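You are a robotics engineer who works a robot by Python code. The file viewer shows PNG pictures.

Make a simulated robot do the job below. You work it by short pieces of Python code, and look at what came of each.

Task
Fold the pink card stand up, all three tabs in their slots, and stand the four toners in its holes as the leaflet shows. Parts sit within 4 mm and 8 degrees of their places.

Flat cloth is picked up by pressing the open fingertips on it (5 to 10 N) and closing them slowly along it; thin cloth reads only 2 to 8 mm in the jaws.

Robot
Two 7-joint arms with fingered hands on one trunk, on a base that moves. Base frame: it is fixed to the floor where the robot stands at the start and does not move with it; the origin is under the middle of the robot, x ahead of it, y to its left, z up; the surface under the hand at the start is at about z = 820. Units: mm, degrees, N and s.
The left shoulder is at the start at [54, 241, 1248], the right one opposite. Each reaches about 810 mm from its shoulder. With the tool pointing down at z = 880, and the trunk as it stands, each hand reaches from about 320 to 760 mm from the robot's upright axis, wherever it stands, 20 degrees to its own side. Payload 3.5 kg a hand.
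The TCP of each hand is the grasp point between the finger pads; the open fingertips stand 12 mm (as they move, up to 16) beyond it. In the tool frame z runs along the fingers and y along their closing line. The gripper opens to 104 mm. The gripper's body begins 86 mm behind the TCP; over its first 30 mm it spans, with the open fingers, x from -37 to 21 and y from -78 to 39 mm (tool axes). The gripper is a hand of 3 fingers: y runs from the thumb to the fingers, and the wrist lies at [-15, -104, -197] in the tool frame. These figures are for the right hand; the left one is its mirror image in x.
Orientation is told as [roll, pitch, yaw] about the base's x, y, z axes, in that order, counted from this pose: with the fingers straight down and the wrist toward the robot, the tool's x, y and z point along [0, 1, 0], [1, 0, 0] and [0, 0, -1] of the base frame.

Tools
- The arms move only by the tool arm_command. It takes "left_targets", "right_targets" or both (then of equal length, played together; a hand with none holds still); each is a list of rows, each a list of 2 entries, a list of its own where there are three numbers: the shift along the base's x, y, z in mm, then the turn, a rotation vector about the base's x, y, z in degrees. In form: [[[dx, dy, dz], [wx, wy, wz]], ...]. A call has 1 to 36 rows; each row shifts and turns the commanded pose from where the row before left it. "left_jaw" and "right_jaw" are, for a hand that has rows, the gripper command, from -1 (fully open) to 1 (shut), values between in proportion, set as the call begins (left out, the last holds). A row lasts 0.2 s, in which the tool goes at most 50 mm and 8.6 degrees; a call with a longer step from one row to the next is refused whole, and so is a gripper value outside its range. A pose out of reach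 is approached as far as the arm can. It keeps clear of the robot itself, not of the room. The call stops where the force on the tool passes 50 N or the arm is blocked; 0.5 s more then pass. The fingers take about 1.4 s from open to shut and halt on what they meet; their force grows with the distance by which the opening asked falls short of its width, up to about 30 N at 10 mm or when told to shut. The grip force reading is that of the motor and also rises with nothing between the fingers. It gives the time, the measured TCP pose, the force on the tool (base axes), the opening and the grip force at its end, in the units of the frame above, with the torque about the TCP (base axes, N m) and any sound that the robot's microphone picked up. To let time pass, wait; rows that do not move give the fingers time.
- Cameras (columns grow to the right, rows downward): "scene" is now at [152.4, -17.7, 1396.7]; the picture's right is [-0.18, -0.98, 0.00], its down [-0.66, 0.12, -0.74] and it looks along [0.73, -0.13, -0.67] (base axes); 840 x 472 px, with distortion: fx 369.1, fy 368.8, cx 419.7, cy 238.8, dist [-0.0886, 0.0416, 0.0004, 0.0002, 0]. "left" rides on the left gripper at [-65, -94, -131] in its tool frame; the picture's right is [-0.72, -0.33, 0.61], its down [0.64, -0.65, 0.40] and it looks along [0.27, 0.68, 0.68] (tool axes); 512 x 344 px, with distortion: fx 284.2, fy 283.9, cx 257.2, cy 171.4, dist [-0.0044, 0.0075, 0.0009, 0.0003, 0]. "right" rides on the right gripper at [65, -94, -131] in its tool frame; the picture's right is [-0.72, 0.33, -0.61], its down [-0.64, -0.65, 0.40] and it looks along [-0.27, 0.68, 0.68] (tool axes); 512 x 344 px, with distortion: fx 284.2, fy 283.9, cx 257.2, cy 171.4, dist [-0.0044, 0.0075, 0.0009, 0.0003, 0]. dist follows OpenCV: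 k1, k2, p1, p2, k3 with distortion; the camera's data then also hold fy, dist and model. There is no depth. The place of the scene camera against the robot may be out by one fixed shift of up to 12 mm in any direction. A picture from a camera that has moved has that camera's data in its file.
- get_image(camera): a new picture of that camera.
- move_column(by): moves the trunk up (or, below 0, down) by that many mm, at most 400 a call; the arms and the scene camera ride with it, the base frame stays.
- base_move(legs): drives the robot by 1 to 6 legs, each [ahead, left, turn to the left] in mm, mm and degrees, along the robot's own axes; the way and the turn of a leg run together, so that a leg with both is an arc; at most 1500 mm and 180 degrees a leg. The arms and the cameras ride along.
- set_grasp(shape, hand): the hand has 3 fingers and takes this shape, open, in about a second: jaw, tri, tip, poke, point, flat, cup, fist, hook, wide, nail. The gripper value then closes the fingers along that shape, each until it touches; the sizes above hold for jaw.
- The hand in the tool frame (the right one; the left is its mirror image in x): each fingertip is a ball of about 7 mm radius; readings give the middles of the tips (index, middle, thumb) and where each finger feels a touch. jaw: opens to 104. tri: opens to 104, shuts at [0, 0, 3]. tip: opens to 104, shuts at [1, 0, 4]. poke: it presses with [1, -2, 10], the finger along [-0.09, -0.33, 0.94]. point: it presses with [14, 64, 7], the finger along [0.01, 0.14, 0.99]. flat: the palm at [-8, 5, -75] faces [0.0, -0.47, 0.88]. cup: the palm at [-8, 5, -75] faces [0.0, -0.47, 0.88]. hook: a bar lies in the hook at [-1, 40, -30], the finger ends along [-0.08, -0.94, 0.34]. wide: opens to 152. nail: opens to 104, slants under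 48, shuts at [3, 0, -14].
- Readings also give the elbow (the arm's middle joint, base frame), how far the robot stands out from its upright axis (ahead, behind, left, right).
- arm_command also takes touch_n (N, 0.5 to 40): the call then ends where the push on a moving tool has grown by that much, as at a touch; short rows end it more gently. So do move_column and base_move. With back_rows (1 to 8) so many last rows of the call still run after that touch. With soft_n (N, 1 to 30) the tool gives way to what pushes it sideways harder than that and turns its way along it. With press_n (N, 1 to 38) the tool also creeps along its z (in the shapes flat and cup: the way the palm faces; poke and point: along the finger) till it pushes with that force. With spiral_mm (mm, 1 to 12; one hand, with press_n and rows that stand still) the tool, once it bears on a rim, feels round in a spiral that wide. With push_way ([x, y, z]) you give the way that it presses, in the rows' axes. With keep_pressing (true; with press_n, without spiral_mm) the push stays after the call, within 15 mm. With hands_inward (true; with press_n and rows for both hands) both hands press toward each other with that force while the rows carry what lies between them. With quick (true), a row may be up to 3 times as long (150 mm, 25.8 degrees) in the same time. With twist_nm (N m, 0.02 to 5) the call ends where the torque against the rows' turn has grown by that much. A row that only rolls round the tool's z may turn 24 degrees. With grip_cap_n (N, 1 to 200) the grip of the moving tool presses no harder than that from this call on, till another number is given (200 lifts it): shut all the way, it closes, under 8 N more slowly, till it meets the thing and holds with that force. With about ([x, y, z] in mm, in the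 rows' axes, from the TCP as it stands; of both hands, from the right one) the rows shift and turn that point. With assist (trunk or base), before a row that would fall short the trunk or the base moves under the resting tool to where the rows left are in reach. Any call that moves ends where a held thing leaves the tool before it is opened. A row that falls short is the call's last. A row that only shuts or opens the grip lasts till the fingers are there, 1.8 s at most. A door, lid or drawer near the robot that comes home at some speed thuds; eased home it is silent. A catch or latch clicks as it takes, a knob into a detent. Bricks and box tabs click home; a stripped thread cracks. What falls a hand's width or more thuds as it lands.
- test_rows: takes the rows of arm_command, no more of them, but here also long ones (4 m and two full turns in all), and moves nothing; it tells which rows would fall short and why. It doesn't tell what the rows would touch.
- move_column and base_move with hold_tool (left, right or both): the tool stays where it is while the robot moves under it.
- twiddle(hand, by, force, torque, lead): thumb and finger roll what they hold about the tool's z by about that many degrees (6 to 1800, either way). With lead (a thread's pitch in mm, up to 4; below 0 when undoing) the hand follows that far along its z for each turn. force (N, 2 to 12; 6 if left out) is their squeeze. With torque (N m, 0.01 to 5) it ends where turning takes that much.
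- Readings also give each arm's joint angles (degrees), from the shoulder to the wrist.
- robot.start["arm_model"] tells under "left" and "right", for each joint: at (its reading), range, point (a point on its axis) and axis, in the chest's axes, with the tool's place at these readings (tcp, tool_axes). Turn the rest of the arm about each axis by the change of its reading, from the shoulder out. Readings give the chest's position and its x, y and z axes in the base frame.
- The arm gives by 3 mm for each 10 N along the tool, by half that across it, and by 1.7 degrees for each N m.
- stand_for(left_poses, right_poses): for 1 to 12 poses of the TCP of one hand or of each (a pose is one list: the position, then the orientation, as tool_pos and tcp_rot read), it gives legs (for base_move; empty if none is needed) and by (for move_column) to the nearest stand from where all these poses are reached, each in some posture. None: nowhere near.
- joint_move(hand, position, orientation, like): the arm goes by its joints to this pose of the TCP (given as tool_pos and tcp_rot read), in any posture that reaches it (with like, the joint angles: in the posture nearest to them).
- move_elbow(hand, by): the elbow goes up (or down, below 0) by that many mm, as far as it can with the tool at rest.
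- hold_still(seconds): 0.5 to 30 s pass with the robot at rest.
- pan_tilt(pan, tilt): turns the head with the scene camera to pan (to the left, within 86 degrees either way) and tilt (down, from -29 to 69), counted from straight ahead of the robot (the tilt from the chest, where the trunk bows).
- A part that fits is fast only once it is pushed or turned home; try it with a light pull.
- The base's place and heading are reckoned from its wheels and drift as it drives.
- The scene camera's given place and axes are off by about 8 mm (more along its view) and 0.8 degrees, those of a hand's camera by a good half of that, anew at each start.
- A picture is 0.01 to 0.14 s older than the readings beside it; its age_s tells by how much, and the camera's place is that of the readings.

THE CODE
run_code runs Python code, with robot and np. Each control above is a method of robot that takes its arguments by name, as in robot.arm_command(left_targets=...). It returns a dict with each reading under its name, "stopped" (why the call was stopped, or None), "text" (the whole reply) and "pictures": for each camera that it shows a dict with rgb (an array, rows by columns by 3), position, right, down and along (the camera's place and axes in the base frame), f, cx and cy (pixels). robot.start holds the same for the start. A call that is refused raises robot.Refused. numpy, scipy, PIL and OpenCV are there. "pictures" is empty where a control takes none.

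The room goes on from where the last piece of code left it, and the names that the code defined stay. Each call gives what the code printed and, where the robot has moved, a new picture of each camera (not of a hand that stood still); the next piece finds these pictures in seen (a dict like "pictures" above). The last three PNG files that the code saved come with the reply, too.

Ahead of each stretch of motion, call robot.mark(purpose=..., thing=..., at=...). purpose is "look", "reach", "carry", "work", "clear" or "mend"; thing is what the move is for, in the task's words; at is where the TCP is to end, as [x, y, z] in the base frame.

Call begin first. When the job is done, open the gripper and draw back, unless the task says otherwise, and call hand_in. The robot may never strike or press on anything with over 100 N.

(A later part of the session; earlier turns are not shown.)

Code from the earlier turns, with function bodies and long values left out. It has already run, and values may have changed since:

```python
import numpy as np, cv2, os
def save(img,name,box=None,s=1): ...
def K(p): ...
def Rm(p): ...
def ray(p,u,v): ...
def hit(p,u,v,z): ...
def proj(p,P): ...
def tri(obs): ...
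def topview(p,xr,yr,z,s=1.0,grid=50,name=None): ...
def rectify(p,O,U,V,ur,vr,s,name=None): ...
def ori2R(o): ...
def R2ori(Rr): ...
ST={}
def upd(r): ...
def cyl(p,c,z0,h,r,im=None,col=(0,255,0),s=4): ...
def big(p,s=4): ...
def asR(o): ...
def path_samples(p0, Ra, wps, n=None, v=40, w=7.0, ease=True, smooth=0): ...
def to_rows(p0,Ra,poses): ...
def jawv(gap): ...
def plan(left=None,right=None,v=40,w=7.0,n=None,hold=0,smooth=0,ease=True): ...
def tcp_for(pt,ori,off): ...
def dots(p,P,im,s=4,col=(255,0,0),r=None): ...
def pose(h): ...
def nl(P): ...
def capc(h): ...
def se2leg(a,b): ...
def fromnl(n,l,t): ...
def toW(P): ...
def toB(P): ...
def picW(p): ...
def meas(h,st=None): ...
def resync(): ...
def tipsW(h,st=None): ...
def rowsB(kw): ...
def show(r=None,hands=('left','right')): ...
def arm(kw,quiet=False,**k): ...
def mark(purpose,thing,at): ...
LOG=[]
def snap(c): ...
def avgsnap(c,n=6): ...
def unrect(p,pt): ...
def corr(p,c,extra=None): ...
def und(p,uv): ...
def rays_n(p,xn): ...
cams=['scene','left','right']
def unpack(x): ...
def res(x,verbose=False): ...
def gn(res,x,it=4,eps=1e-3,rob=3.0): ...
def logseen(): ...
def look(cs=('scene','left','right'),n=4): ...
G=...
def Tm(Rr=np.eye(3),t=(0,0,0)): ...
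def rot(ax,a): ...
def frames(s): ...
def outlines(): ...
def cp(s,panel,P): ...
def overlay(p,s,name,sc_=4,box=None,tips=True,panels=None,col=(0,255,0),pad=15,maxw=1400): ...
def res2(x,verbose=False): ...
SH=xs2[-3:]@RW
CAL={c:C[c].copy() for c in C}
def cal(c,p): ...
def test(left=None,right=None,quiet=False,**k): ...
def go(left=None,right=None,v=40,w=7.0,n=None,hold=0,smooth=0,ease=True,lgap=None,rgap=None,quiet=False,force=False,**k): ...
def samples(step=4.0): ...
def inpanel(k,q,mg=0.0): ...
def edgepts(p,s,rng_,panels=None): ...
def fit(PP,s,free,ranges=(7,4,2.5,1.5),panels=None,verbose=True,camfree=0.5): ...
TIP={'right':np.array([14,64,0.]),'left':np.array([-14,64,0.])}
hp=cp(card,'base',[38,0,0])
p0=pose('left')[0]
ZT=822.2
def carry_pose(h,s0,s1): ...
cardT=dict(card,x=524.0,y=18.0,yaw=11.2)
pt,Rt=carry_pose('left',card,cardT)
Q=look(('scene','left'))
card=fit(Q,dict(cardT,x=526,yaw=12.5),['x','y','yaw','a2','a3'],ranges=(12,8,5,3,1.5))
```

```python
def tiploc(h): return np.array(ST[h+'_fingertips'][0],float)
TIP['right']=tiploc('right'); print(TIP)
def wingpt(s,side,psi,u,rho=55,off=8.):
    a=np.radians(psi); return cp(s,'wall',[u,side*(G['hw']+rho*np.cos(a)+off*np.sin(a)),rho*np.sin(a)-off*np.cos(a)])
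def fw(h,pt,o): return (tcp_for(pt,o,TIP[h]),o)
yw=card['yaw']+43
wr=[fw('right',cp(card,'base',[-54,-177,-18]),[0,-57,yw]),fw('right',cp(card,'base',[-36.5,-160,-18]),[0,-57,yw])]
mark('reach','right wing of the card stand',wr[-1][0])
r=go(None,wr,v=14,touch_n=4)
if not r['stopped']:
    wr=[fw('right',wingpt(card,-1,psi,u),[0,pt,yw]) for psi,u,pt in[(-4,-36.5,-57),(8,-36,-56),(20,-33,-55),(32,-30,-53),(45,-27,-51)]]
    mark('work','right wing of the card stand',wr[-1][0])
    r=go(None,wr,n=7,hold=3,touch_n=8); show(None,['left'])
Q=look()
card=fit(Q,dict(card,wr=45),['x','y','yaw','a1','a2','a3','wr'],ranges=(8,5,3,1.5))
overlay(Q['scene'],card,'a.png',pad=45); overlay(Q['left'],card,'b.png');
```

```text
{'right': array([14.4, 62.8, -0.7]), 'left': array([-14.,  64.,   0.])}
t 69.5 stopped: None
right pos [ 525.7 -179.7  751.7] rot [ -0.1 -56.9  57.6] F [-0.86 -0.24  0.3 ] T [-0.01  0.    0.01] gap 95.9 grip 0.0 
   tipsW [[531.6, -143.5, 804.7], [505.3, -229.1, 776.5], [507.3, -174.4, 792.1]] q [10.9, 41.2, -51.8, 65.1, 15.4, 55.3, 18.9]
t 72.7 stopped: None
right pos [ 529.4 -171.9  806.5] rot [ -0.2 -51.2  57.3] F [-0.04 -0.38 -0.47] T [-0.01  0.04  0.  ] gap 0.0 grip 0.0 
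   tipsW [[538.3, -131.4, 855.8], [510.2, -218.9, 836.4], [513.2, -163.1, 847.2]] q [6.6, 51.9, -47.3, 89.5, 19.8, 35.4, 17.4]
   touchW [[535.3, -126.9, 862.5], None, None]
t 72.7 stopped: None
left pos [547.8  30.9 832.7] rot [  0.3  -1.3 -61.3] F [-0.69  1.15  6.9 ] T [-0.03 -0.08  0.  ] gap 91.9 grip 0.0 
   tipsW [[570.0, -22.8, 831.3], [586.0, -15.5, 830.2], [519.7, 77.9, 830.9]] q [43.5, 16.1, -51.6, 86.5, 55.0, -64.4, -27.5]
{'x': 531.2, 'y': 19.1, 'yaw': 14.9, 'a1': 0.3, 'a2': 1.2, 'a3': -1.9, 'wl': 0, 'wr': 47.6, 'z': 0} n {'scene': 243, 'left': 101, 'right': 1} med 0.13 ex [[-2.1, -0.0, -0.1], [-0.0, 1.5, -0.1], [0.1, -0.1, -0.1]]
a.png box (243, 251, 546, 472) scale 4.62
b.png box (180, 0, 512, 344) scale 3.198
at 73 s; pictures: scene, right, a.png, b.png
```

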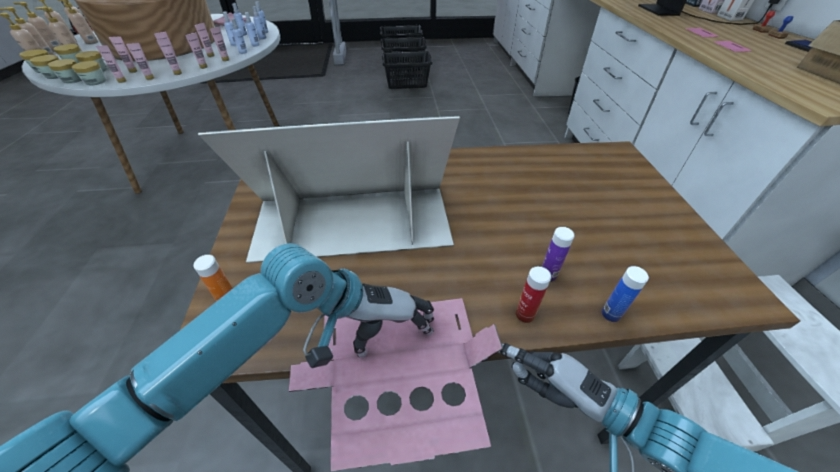

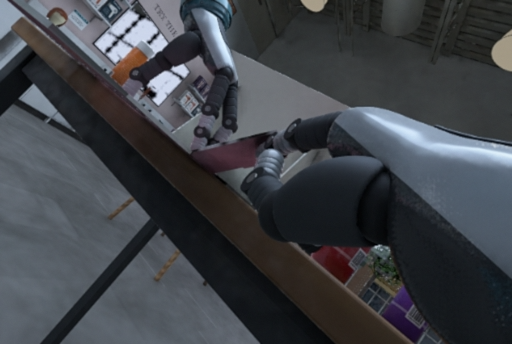

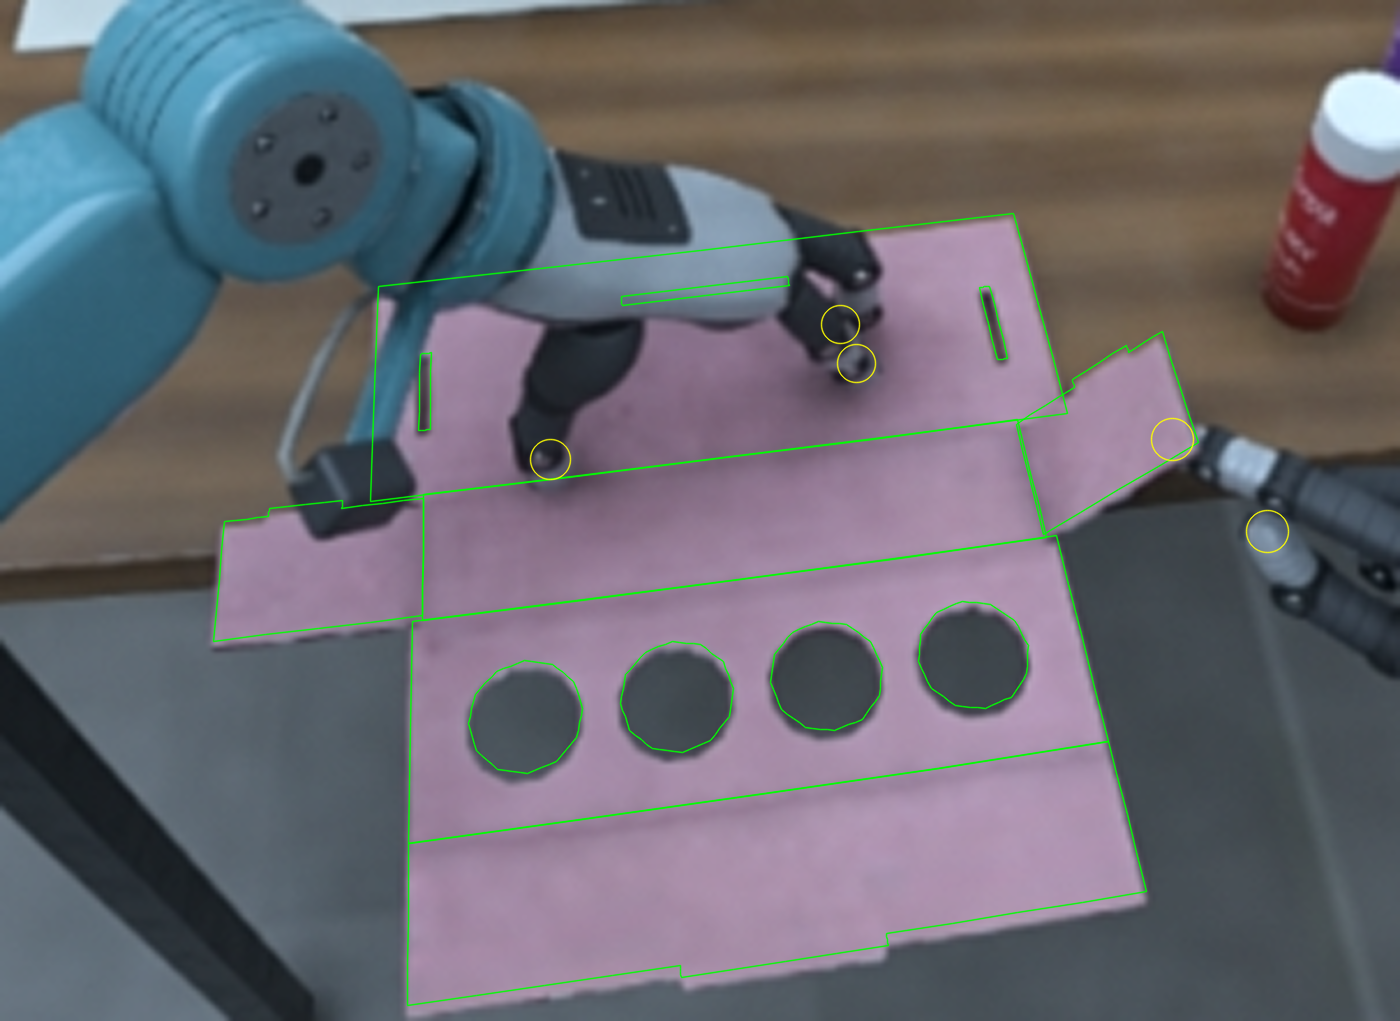

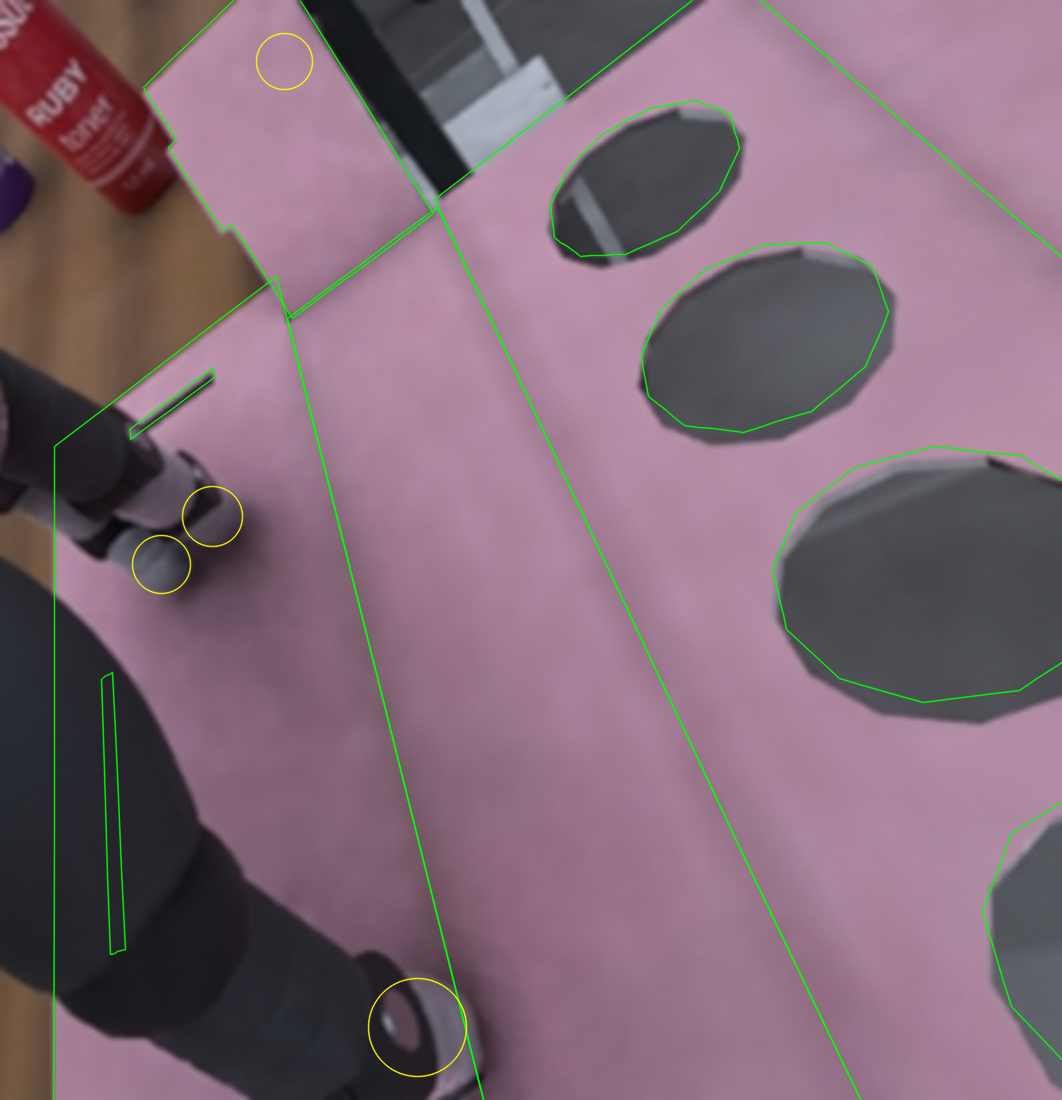

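```python
card.update(x=529.9,y=20.2,yaw=14.4,a1=0,a2=0,a3=-3)
wr=[fw('right',wingpt(card,-1,psi,u),[0,pt,yw]) for psi,u,pt in[(58,-25,-49),(72,-24,-47),(86,-24,-45),(100,-24,-43)]]
mark('work','right wing of the card stand',wr[-1][0])
r=go(None,wr,n=7,hold=3,touch_n=8)
Q=look(('scene','left'))
c1=fit(Q,dict(card,wr=100),['x','y','yaw','a1','a2','a3','wr'],ranges=(5,3,1.5))
overlay(Q['scene'],c1,'a.png',box=(400,290,540,400))
wr=[fw('right',wingpt(card,-1,psi,u),[0,pt,yw]) for psi,u,pt in[(85,-24,-43),(68,-24,-43)]]
r=go(None,wr,n=4,hold=3)
Q=look(('scene','left'))
overlay(Q['scene'],dict(card,wr=90),'b.png',box=(400,290,540,400)); overlay(Q['left'],dict(card,wr=90),'c.png',box=(200,0,400,150));
```

```text
t 76.4 stopped: None
right pos [ 519.9 -130.2  835.6] rot [ -0.3 -43.   57.5] F [ 0.1  -0.69 -0.01] T [ 0.01 -0.01  0.  ] gap 0.0 grip 0.0 
   tipsW [[532.2, -84.1, 878.9], [503.3, -173.2, 872.3], [506.8, -116.5, 876.1]] q [5.2, 53.2, -43.8, 106.5, 22.0, 12.4, 14.6]
   touchW [[533.6, -74.9, 879.3], None, None]
{'x': 529.9, 'y': 19.6, 'yaw': 14.7, 'a1': -0.3, 'a2': 0.9, 'a3': -5.8, 'wl': 0, 'wr': 102.2, 'z': 0} n {'scene': 286, 'left': 124} med 0.2 ex [[-1.2, -0.8, 0.3], [0.1, 0.1, 0.7]]
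a.png box (400, 290, 540, 400) scale 9
t 79.9 stopped: None
right pos [ 525.2 -161.   828.9] rot [ -0.3 -43.   57.5] F [-0.42 -0.07  0.15] T [-0.01  0.   -0.01] gap 96.0 grip 0.0 
   tipsW [[537.5, -114.9, 872.2], [508.6, -204.0, 865.6], [512.1, -147.3, 869.4]] q [6.2, 56.9, -45.5, 102.7, 22.0, 18.4, 17.3]
b.png box (400, 290, 540, 400) scale 9
c.png box (200, 0, 400, 150) scale 7.0
at 80 s; pictures: scene, right, a.png, b.png, c.png
```

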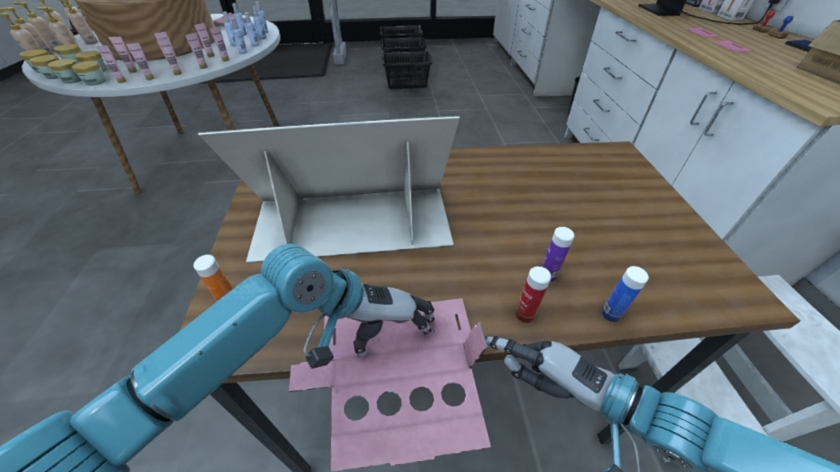

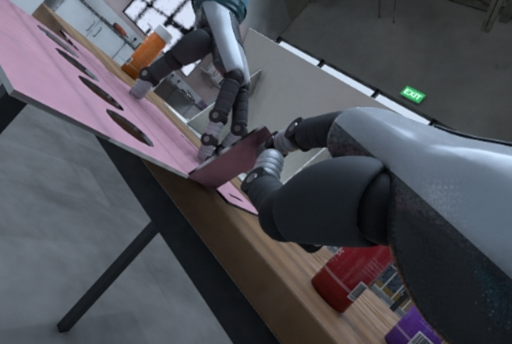

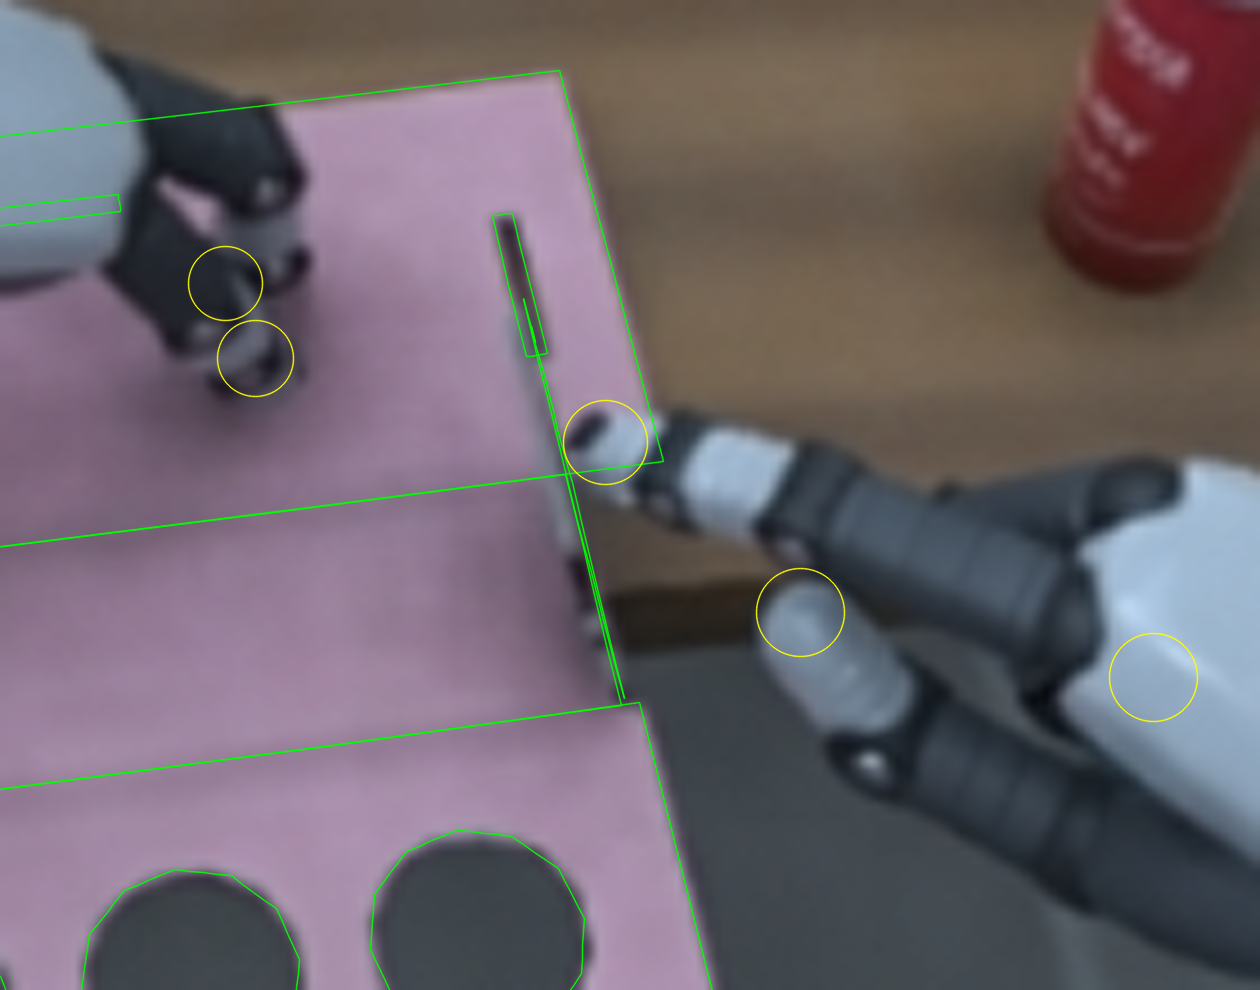

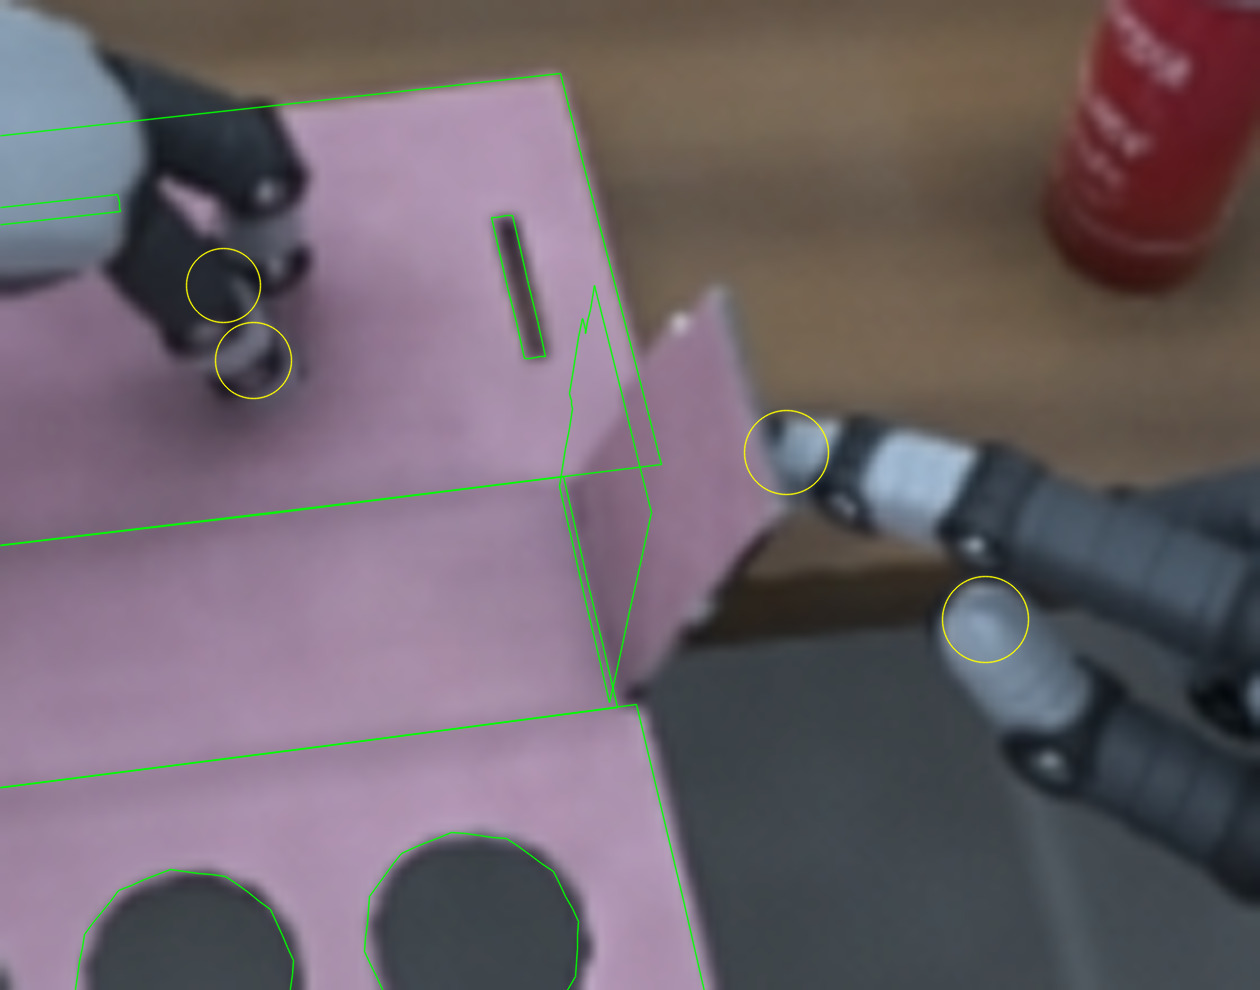

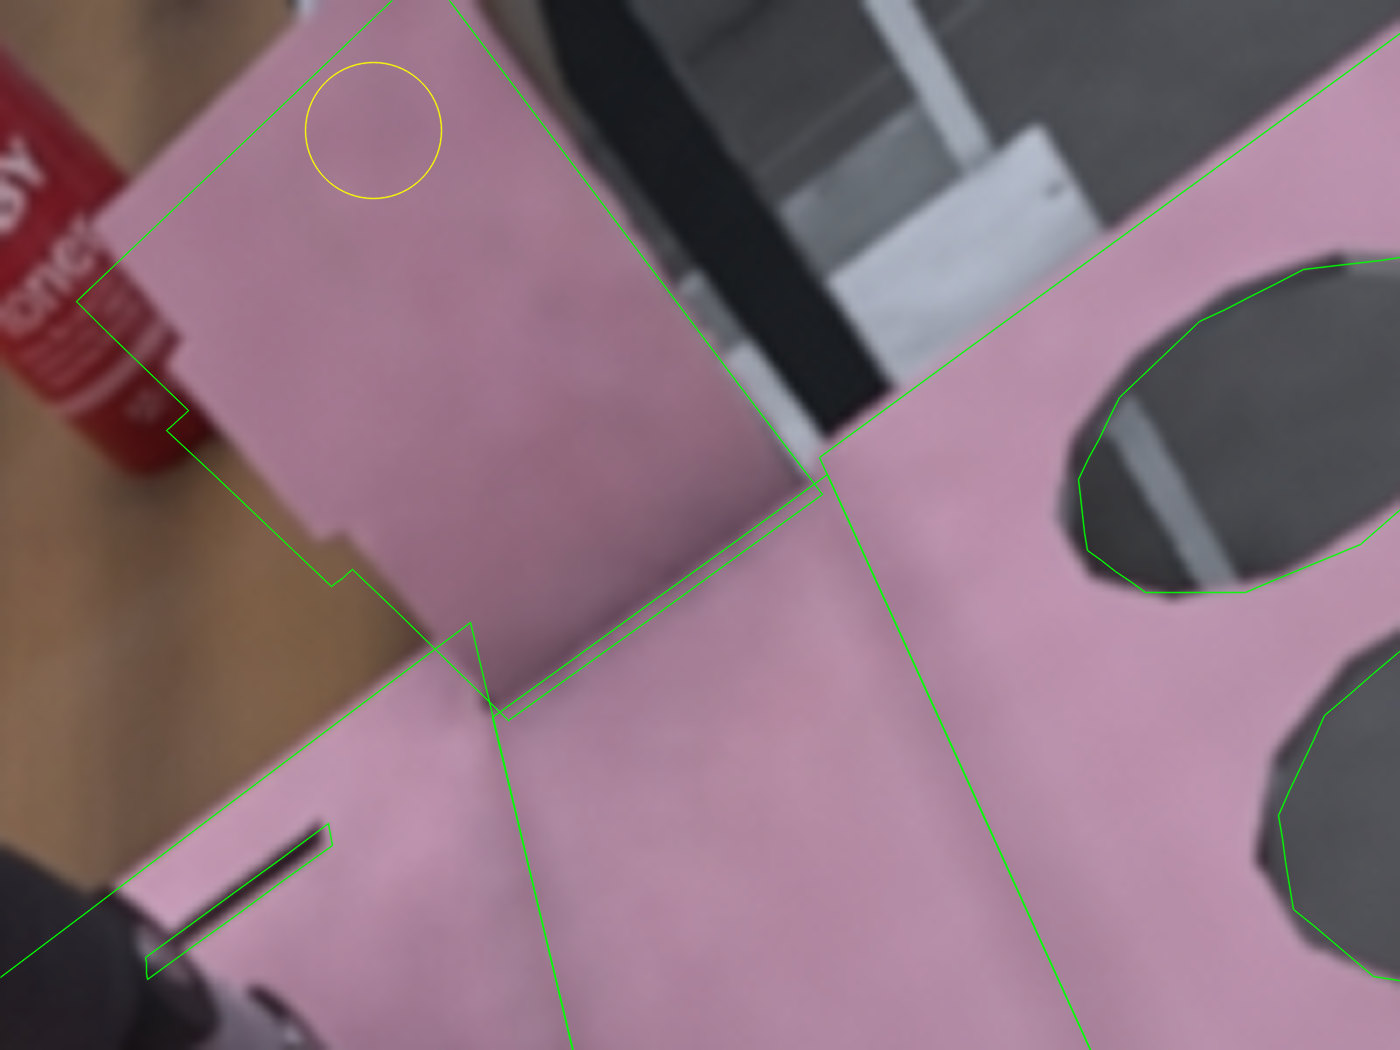

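```python
from collections import OrderedDict
grp=OrderedDict()
for e in LOG: grp.setdefault(e['st']['time_s'],{})[e['cam']]=e['p']
print([(t,list(g)) for t,g in grp.items()])
s_a=dict(x=598.05,y=15.1,yaw=1.6,a1=0,a2=0,a3=-3,wl=0,wr=0,z=0); s_b=dict(s_a,x=598.4,y=12.3,yaw=1.4)
s_c=dict(s_a,x=540,y=19.5,yaw=14.7); s_d=dict(s_a,x=529.8,y=20.2,yaw=14.4)
frames_=[]
for t,g in grp.items():
    k=0 if t<50.5 else 1 if t<62 else 2 if t<65 else 3
    for c,p in g.items():
        if c=='right' and (43<t<46 or t>55): continue
        if c=='left' and 43<t<46: continue
        frames_.append((t,c,p,k))
states=[s_a,s_b,s_c,s_d]
PN=['base','top','wl','front']
obs=[]
for t,c,p,k in frames_:
    q=cal(c,p); s=dict(states[k]); 
    pn=PN+(['wr'] if t<68 else [])
    if t>68: s['wr']=47 if t<74 else 102 if t<78 else 72
    s=fit({c:q},s,['x','y','yaw','z'],ranges=(9,6,3,2),panels=pn,verbose=False,camfree=0.01)
    ob=edgepts(q,s,1.8,pn); print(t,c,k,{a:round(s[a]-states[k][a],1) for a in('x','y','yaw','z')},len(ob[0]))
    obs.append(ob)
```

```text
[(40.5, ['scene', 'left', 'right']), (43.1, ['scene', 'right', 'left']), (44.8, ['scene', 'right', 'left']), (50.0, ['scene', 'right', 'left']), (53.7, ['scene', 'left', 'right']), (57.3, ['scene', 'left', 'right']), (61.0, ['scene', 'left']), (64.3, ['scene', 'left', 'right']), (66.5, ['scene', 'left']), (72.7, ['scene', 'left', 'right']), (76.4, ['scene', 'left']), (79.9, ['scene', 'left'])]
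40.5 scene 0 {'x': 0.2, 'y': -0.2, 'yaw': 0.1, 'z': 1.1} 448
40.5 left 0 {'x': 0.5, 'y': -1.6, 'yaw': 0.0, 'z': 2.0} 414
40.5 right 0 {'x': -1.0, 'y': 1.4, 'yaw': 0.0, 'z': 1.1} 415
43.1 scene 0 {'x': 0.1, 'y': -0.2, 'yaw': 0.1, 'z': 1.0} 451
44.8 scene 0 {'x': 0.1, 'y': -0.2, 'yaw': 0.1, 'z': 1.0} 452
50.0 scene 0 {'x': 0.2, 'y': -0.2, 'yaw': 0.1, 'z': 0.9} 441
50.0 right 0 {'x': 0.0, 'y': -0.1, 'yaw': 0.0, 'z': -0.9} 375
50.0 left 0 {'x': 4.1, 'y': 1.4, 'yaw': -0.3, 'z': 0.4} 231
53.7 scene 1 {'x': -0.2, 'y': -0.1, 'yaw': -0.0, 'z': 0.8} 431
53.7 left 1 {'x': 1.4, 'y': 2.5, 'yaw': -0.2, 'z': 0.8} 233
53.7 right 1 {'x': -0.8, 'y': -0.1, 'yaw': -0.2, 'z': -2.7} 373
57.3 scene 1 {'x': -0.2, 'y': -0.0, 'yaw': -0.0, 'z': 0.8} 415
57.3 left 1 {'x': 3.3, 'y': 1.1, 'yaw': -0.4, 'z': -0.5} 162
61.0 scene 1 {'x': -0.2, 'y': -0.2, 'yaw': -0.0, 'z': 0.6} 405
61.0 left 1 {'x': 1.0, 'y': -0.8, 'yaw': -0.3, 'z': 0.7} 154
64.3 scene 2 {'x': -1.3, 'y': -0.1, 'yaw': -0.0, 'z': 0.5} 360
64.3 left 2 {'x': 2.3, 'y': 2.1, 'yaw': -0.5, 'z': 0.1} 157
66.5 scene 3 {'x': -0.6, 'y': -1.1, 'yaw': -0.1, 'z': 0.5} 331
66.5 left 3 {'x': 0.9, 'y': 1.0, 'yaw': -0.5, 'z': 1.3} 161
72.7 scene 3 {'x': -1.3, 'y': -1.2, 'yaw': 0.5, 'z': 1.0} 286
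72.7 left 3 {'x': 1.9, 'y': 1.2, 'yaw': 0.5, 'z': 0.5} 111
76.4 scene 3 {'x': -1.4, 'y': -1.4, 'yaw': 0.4, 'z': 0.8} 282
76.4 left 3 {'x': 0.0, 'y': -0.3, 'yaw': 0.1, 'z': 1.0} 111
79.9 scene 3 {'x': -1.5, 'y': -1.3, 'yaw': 0.4, 'z': 0.8} 282
79.9 left 3 {'x': 0.8, 'y': -0.5, 'yaw': 0.1, 'z': 0.5} 118
at 80 s; pictures: none, as the robot has not moved
```

```python
kk=[k if t<68 else 4 for t,c,p,k in frames_]; states=[s_a,s_b,s_c,s_d,dict(s_d,yaw=14.8)]
def resj(x):
    Cc=dict(zip(cams,x[:18].reshape(3,6))); Sx=x[18:43].reshape(5,5); dz=x[43]; Ee=x[44:].reshape(-1,6); r=[]
    Fs=[frames(dict(states[k],**dict(zip(('x','y','yaw','a2','a3'),Sx[k])),z=dz)) for k in range(5)]
    for i,(t,c,p,k) in enumerate(frames_):
        q=dict(p)
        if c=='scene': q['position']=q['position']+SH
        q=corr(q,Cc[c],Ee[i]); ks,L,uv,nn=obs[i]; m0=(ks!='wr')|(t<68); X=np.zeros_like(L); F=Fs[kk[i]]
        for k_ in set(ks): m=ks==k_; X[m]=L[m]@F[k_][:3,:3].T+F[k_][:3,3]
        r.append((((proj(q,X)-uv)*nn).sum(1))[m0][::2]/0.6)
    sg=np.array([[.3,.3,.3,.04,.04,.04] if f[1]=='scene' else [.7,.7,.7,.12,.12,.12] for f in frames_])
    pr=[(Cc[c]-CAL0[c])/np.array([1.5,1.5,2.2,.2,.2,.15]) for c in cams]+[(Ee/sg).ravel(),[dz/0.5]]
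    return np.concatenate(r+pr)
CAL0={c:CAL[c].copy() for c in cams}
x0=np.r_[np.concatenate([CAL[c] for c in cams]),np.concatenate([[s[a] for a in('x','y','yaw','a2','a3')] for s in states]),0,np.zeros(6*len(frames_))]
xj,cov=gn(resj,x0,3,rob=1.5)
for i,c in enumerate(cams): print(c,xj[6*i:6*i+6].round(2),(xj[6*i:6*i+6]-CAL0[c]).round(2))
print(xj[18:43].reshape(5,5).round(1),'dz',xj[43]); print(xj[44:].reshape(-1,6).std(0).round(2))
CAL={c:xj[6*i:6*i+6].copy() for i,c in enumerate(cams)}; ZT+=xj[43]
Q=look()
card=fit(Q,dict(card,wr=72,yaw=14.7),['x','y','yaw','a1','a2','a3','wr'],ranges=(5,3,1.5),camfree=1.0)
overlay(Q['scene'],card,'b.png',box=(400,290,540,400)); overlay(Q['left'],card,'c.png',box=(200,0,400,150)); overlay(Q['right'],card,'a.png',box=(60,40,320,240));
```

```text
scene [ 2.79 -2.12  4.87 -0.45  0.11 -0.15] [-0.29 -1.76  2.6  -0.02  0.07  0.03]
left [ 1.32 -2.17  6.05 -0.4  -0.51  0.08] [ 0.68 -2.16  1.53 -0.29 -0.25 -0.03]
right [ 2.95 -2.87 -0.03  0.09  0.26 -0.01] [ 2.38 -0.85  2.44 -0.03  0.04 -0.02]
[[601.2  14.2   1.6   0.5  -4.7]
 [601.   11.9   1.3   0.6  -3.9]
 [542.3  19.5  14.6   0.5  -5.1]
 [532.   19.2  14.2   0.3  -4.1]
 [531.4  18.8  14.8   0.4  -5.1]] dz -0.06727879808049438
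[0.37 0.57 0.53 0.05 0.04 0.06]
{'x': 530.8, 'y': 18.6, 'yaw': 14.7, 'a1': 0.1, 'a2': 0.1, 'a3': -0.2, 'wl': 0, 'wr': 73.0, 'z': 0} n {'scene': 310, 'left': 128, 'right': 155} med 0.21 ex [[0.1, 0.2, 0.3], [-0.2, 0.1, -0.8], [0.1, -0.3, -0.3]]
b.png box (400, 290, 540, 400) scale 9
c.png box (200, 0, 400, 150) scale 7.0
a.png box (60, 40, 320, 240) scale 5.385
at 83 s; pictures: b.png, c.png, a.png
```

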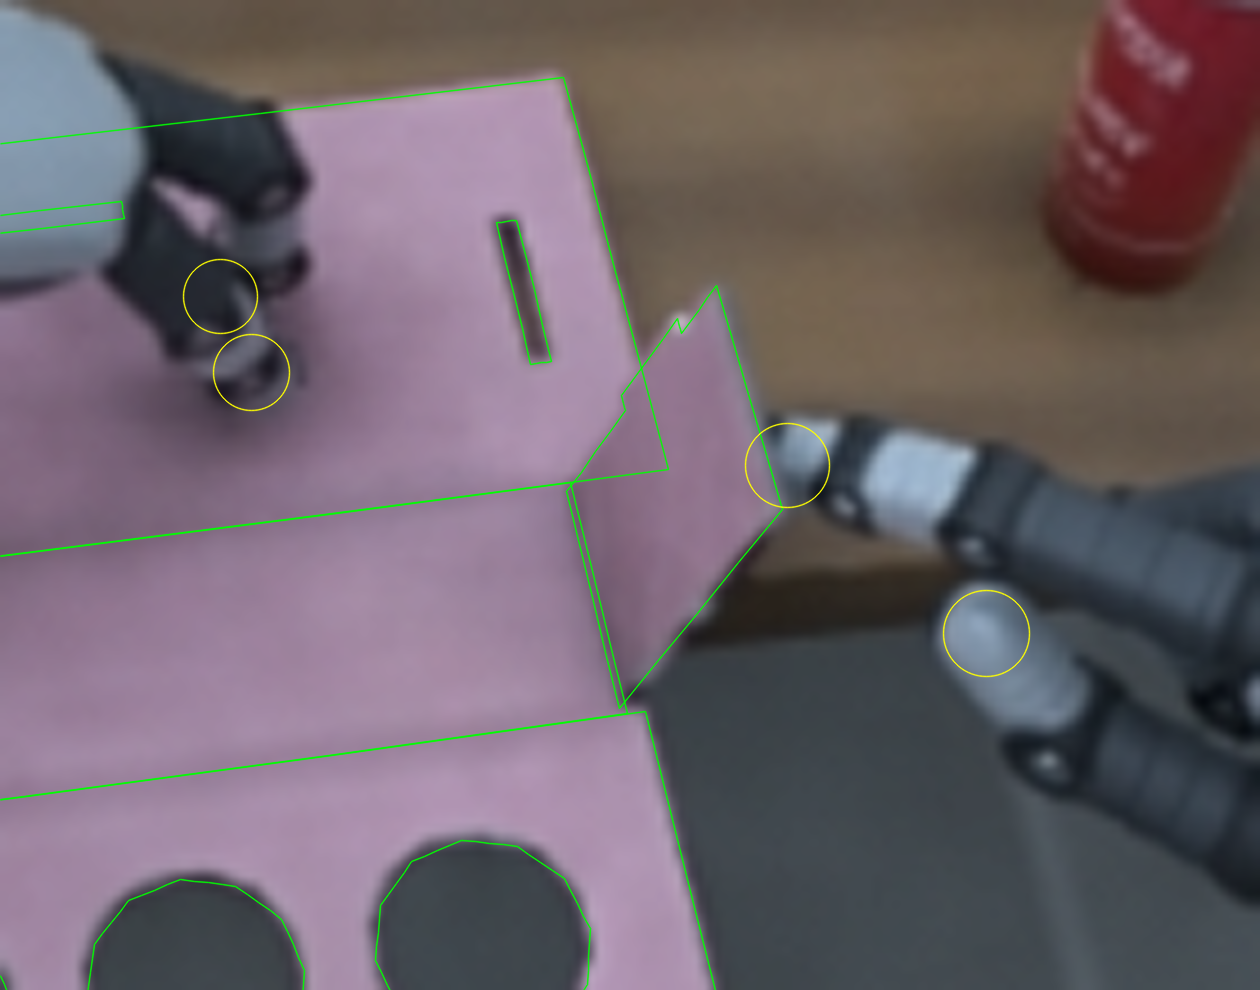

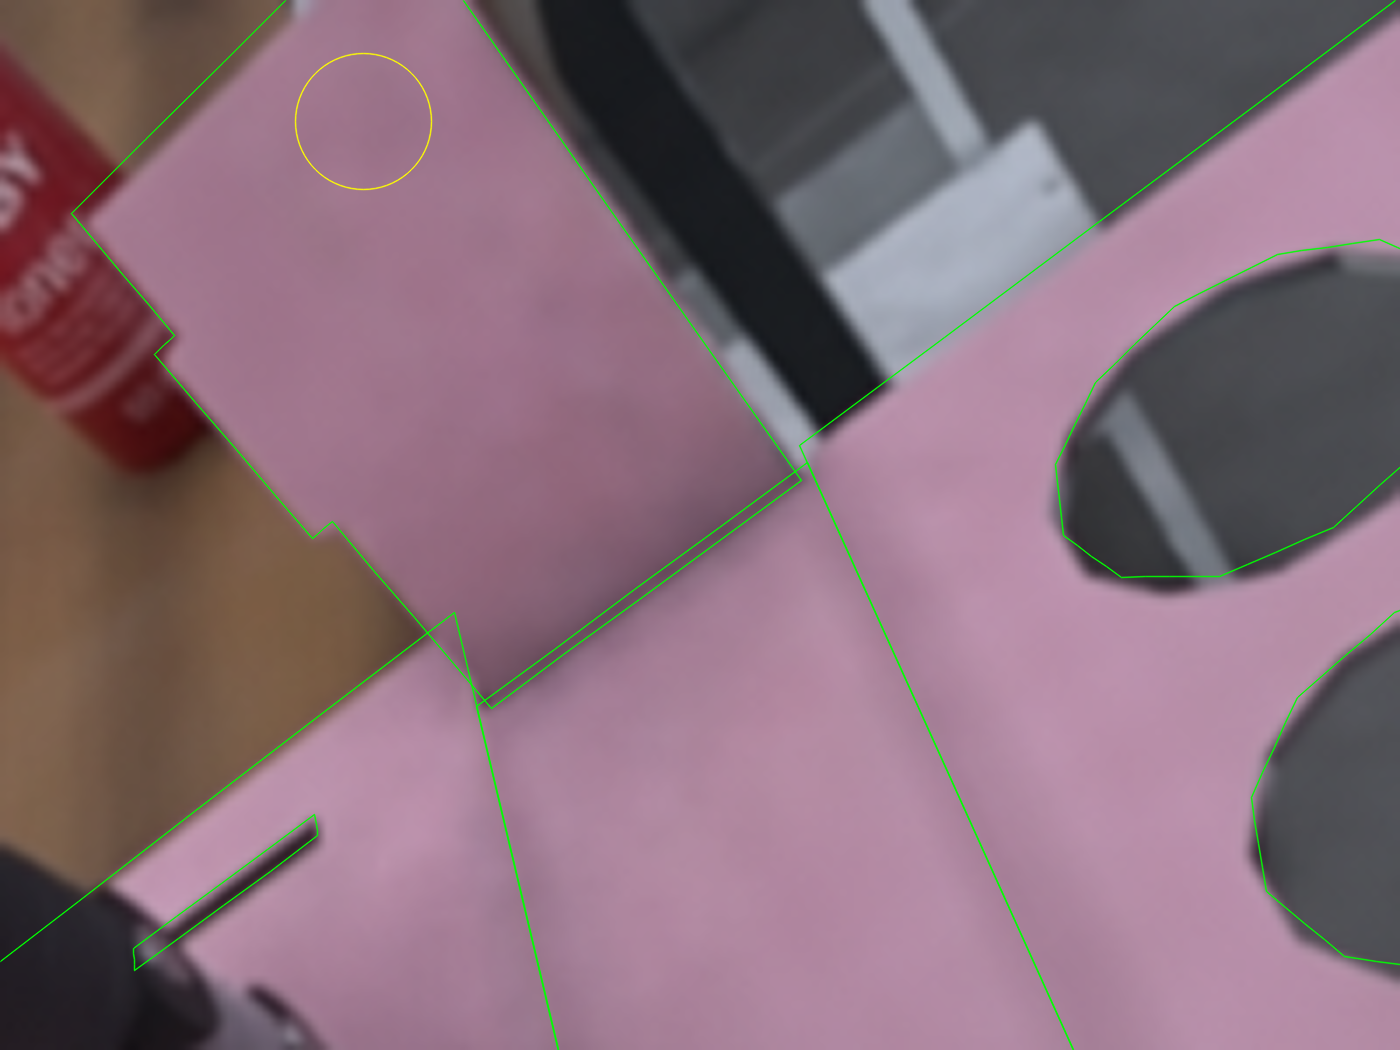

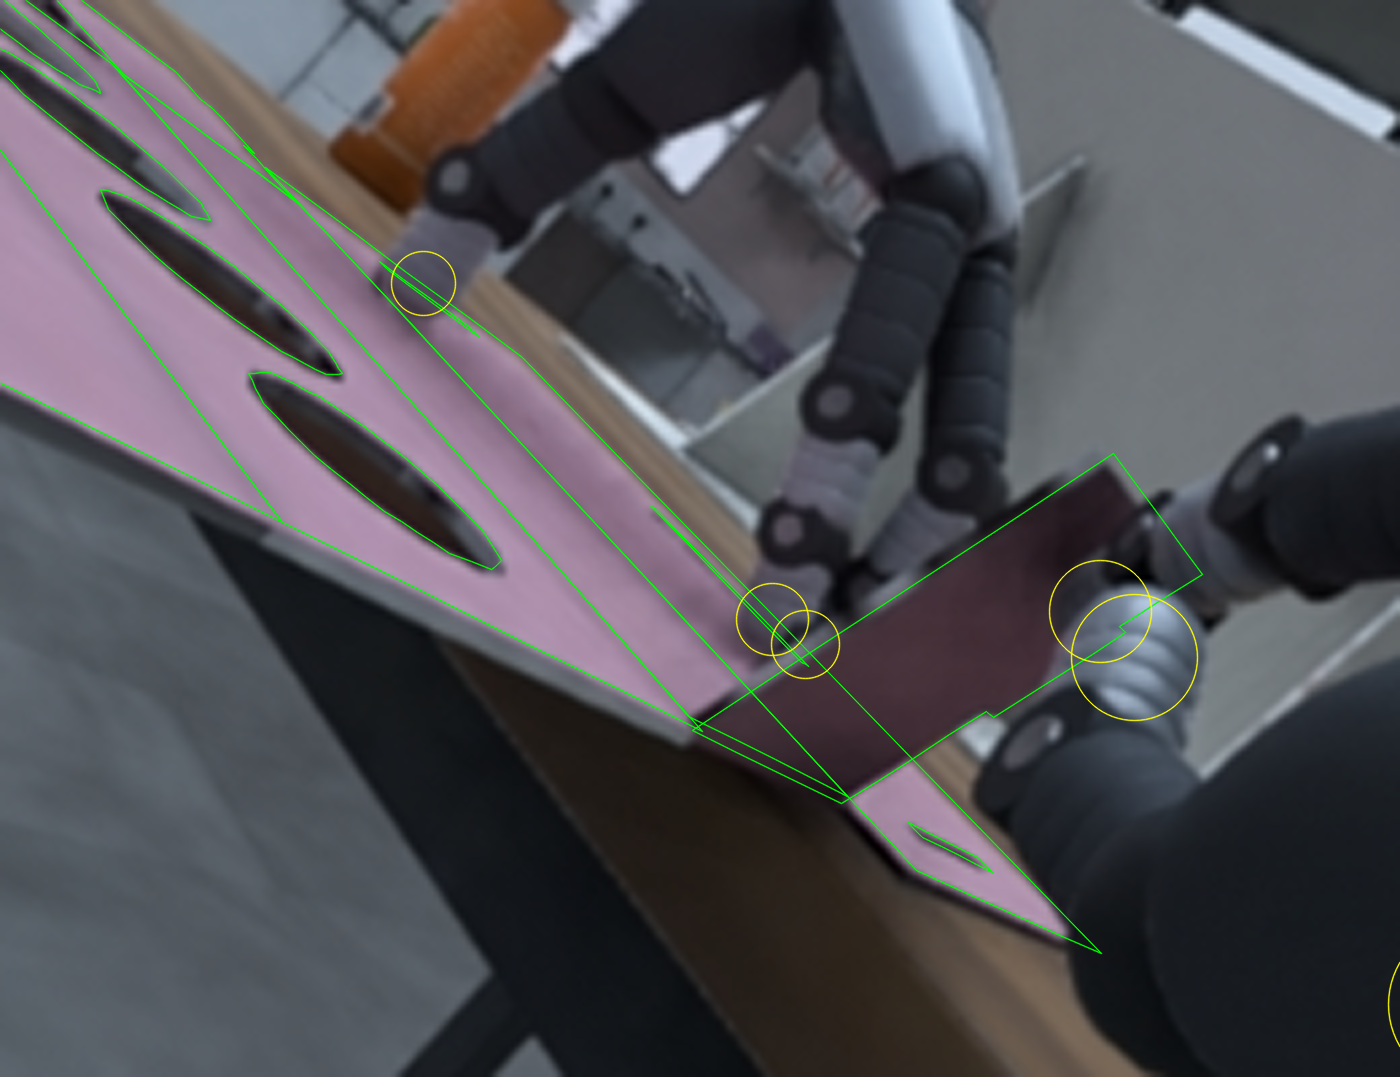

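```python
CALj={c:CAL[c].copy() for c in cams}
CAL={c:0.5*(CAL0[c]+CALj[c]) for c in cams}
TH=2.6; ZT=824.1-TH
cardR=dict(card,x=529.9,y=20.2,yaw=14.4,a1=0,z=0.4)   # same reference as the first push
def wingangle(Q,s,side,show_=True):
    k='wl' if side>0 else 'wr'
    s=fit(Q,s,['x','y','yaw','a1','a2','a3',k],ranges=(5,3,1.5),camfree=1.0)
    return s
wr=[fw('right',wingpt(cardR,-1,psi,-24),[0,pt,yw]) for psi,pt in[(85,-43),(100,-43),(108,-42),(116.5,-41)]]
mark('work','right wing of the card stand',wr[-1][0])
r=go(None,wr,n=6,hold=2,touch_n=6)
Qa=look()
wr=[fw('right',wingpt(cardR,-1,psi,-24),[0,pt,yw]) for psi,pt in[(100,-42),(79,-43)]]
r=go(None,wr,n=4,hold=2)
Qb=look()
c1=wingangle(Qa,dict(card,wr=119),-1); c2=wingangle(Qb,dict(card,wr=88),-1)
overlay(Qa['scene'],c1,'a.png',box=(420,290,520,390));overlay(Qb['scene'],c2,'b.png',box=(420,290,520,390)); overlay(Qb['right'],c2,'c.png',box=(130,70,320,240));
```

```text
t 85.3 stopped: None
right pos [ 513.3 -116.7  835.4] rot [ -0.1 -41.1  57.3] F [ 0.36 -0.18  0.43] T [ 0.04 -0.01 -0.03] gap 0.0 grip 0.1 
   tipsW [[527.4, -69.8, 875.0], [497.4, -158.6, 873.6], [501.0, -101.9, 875.7]] q [5.1, 51.4, -43.4, 108.5, 21.6, 7.2, 13.8]
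   touchW [[527.7, -60.6, 875.4], None, None]
t 87.7 stopped: None
right pos [ 524.5 -149.8  830.6] rot [  0.2 -42.9  57. ] F [-0.11 -0.02 -0.12] T [ 0.    0.   -0.02] gap 0.0 grip 0.1 
   tipsW [[537.6, -103.0, 872.9], [508.1, -192.9, 867.3], [511.7, -136.2, 871.2]] q [6.0, 56.0, -44.9, 104.3, 22.3, 16.2, 16.8]
{'x': 529.4, 'y': 18.6, 'yaw': 14.7, 'a1': 0.0, 'a2': 0.1, 'a3': -0.5, 'wl': 0, 'wr': 118.4, 'z': 0} n {'scene': 294, 'left': 107, 'right': 260} med 0.18 ex [[0.1, 0.1, 0.6], [0.1, -0.1, -0.5], [-0.2, -0.0, -0.6]]
{'x': 530.0, 'y': 18.9, 'yaw': 14.8, 'a1': 0.2, 'a2': -0.0, 'a3': -4.8, 'wl': 0, 'wr': 82.3, 'z': 0} n {'scene': 307, 'left': 123, 'right': 99} med 0.18 ex [[-0.1, -0.1, 0.4], [0.1, 0.4, -0.1], [0.0, -0.2, -1.2]]
a.png box (420, 290, 520, 390) scale 9
b.png box (420, 290, 520, 390) scale 9
c.png box (130, 70, 320, 240) scale 6.471
at 88 s; pictures: scene, right, a.png, b.png, c.png
```

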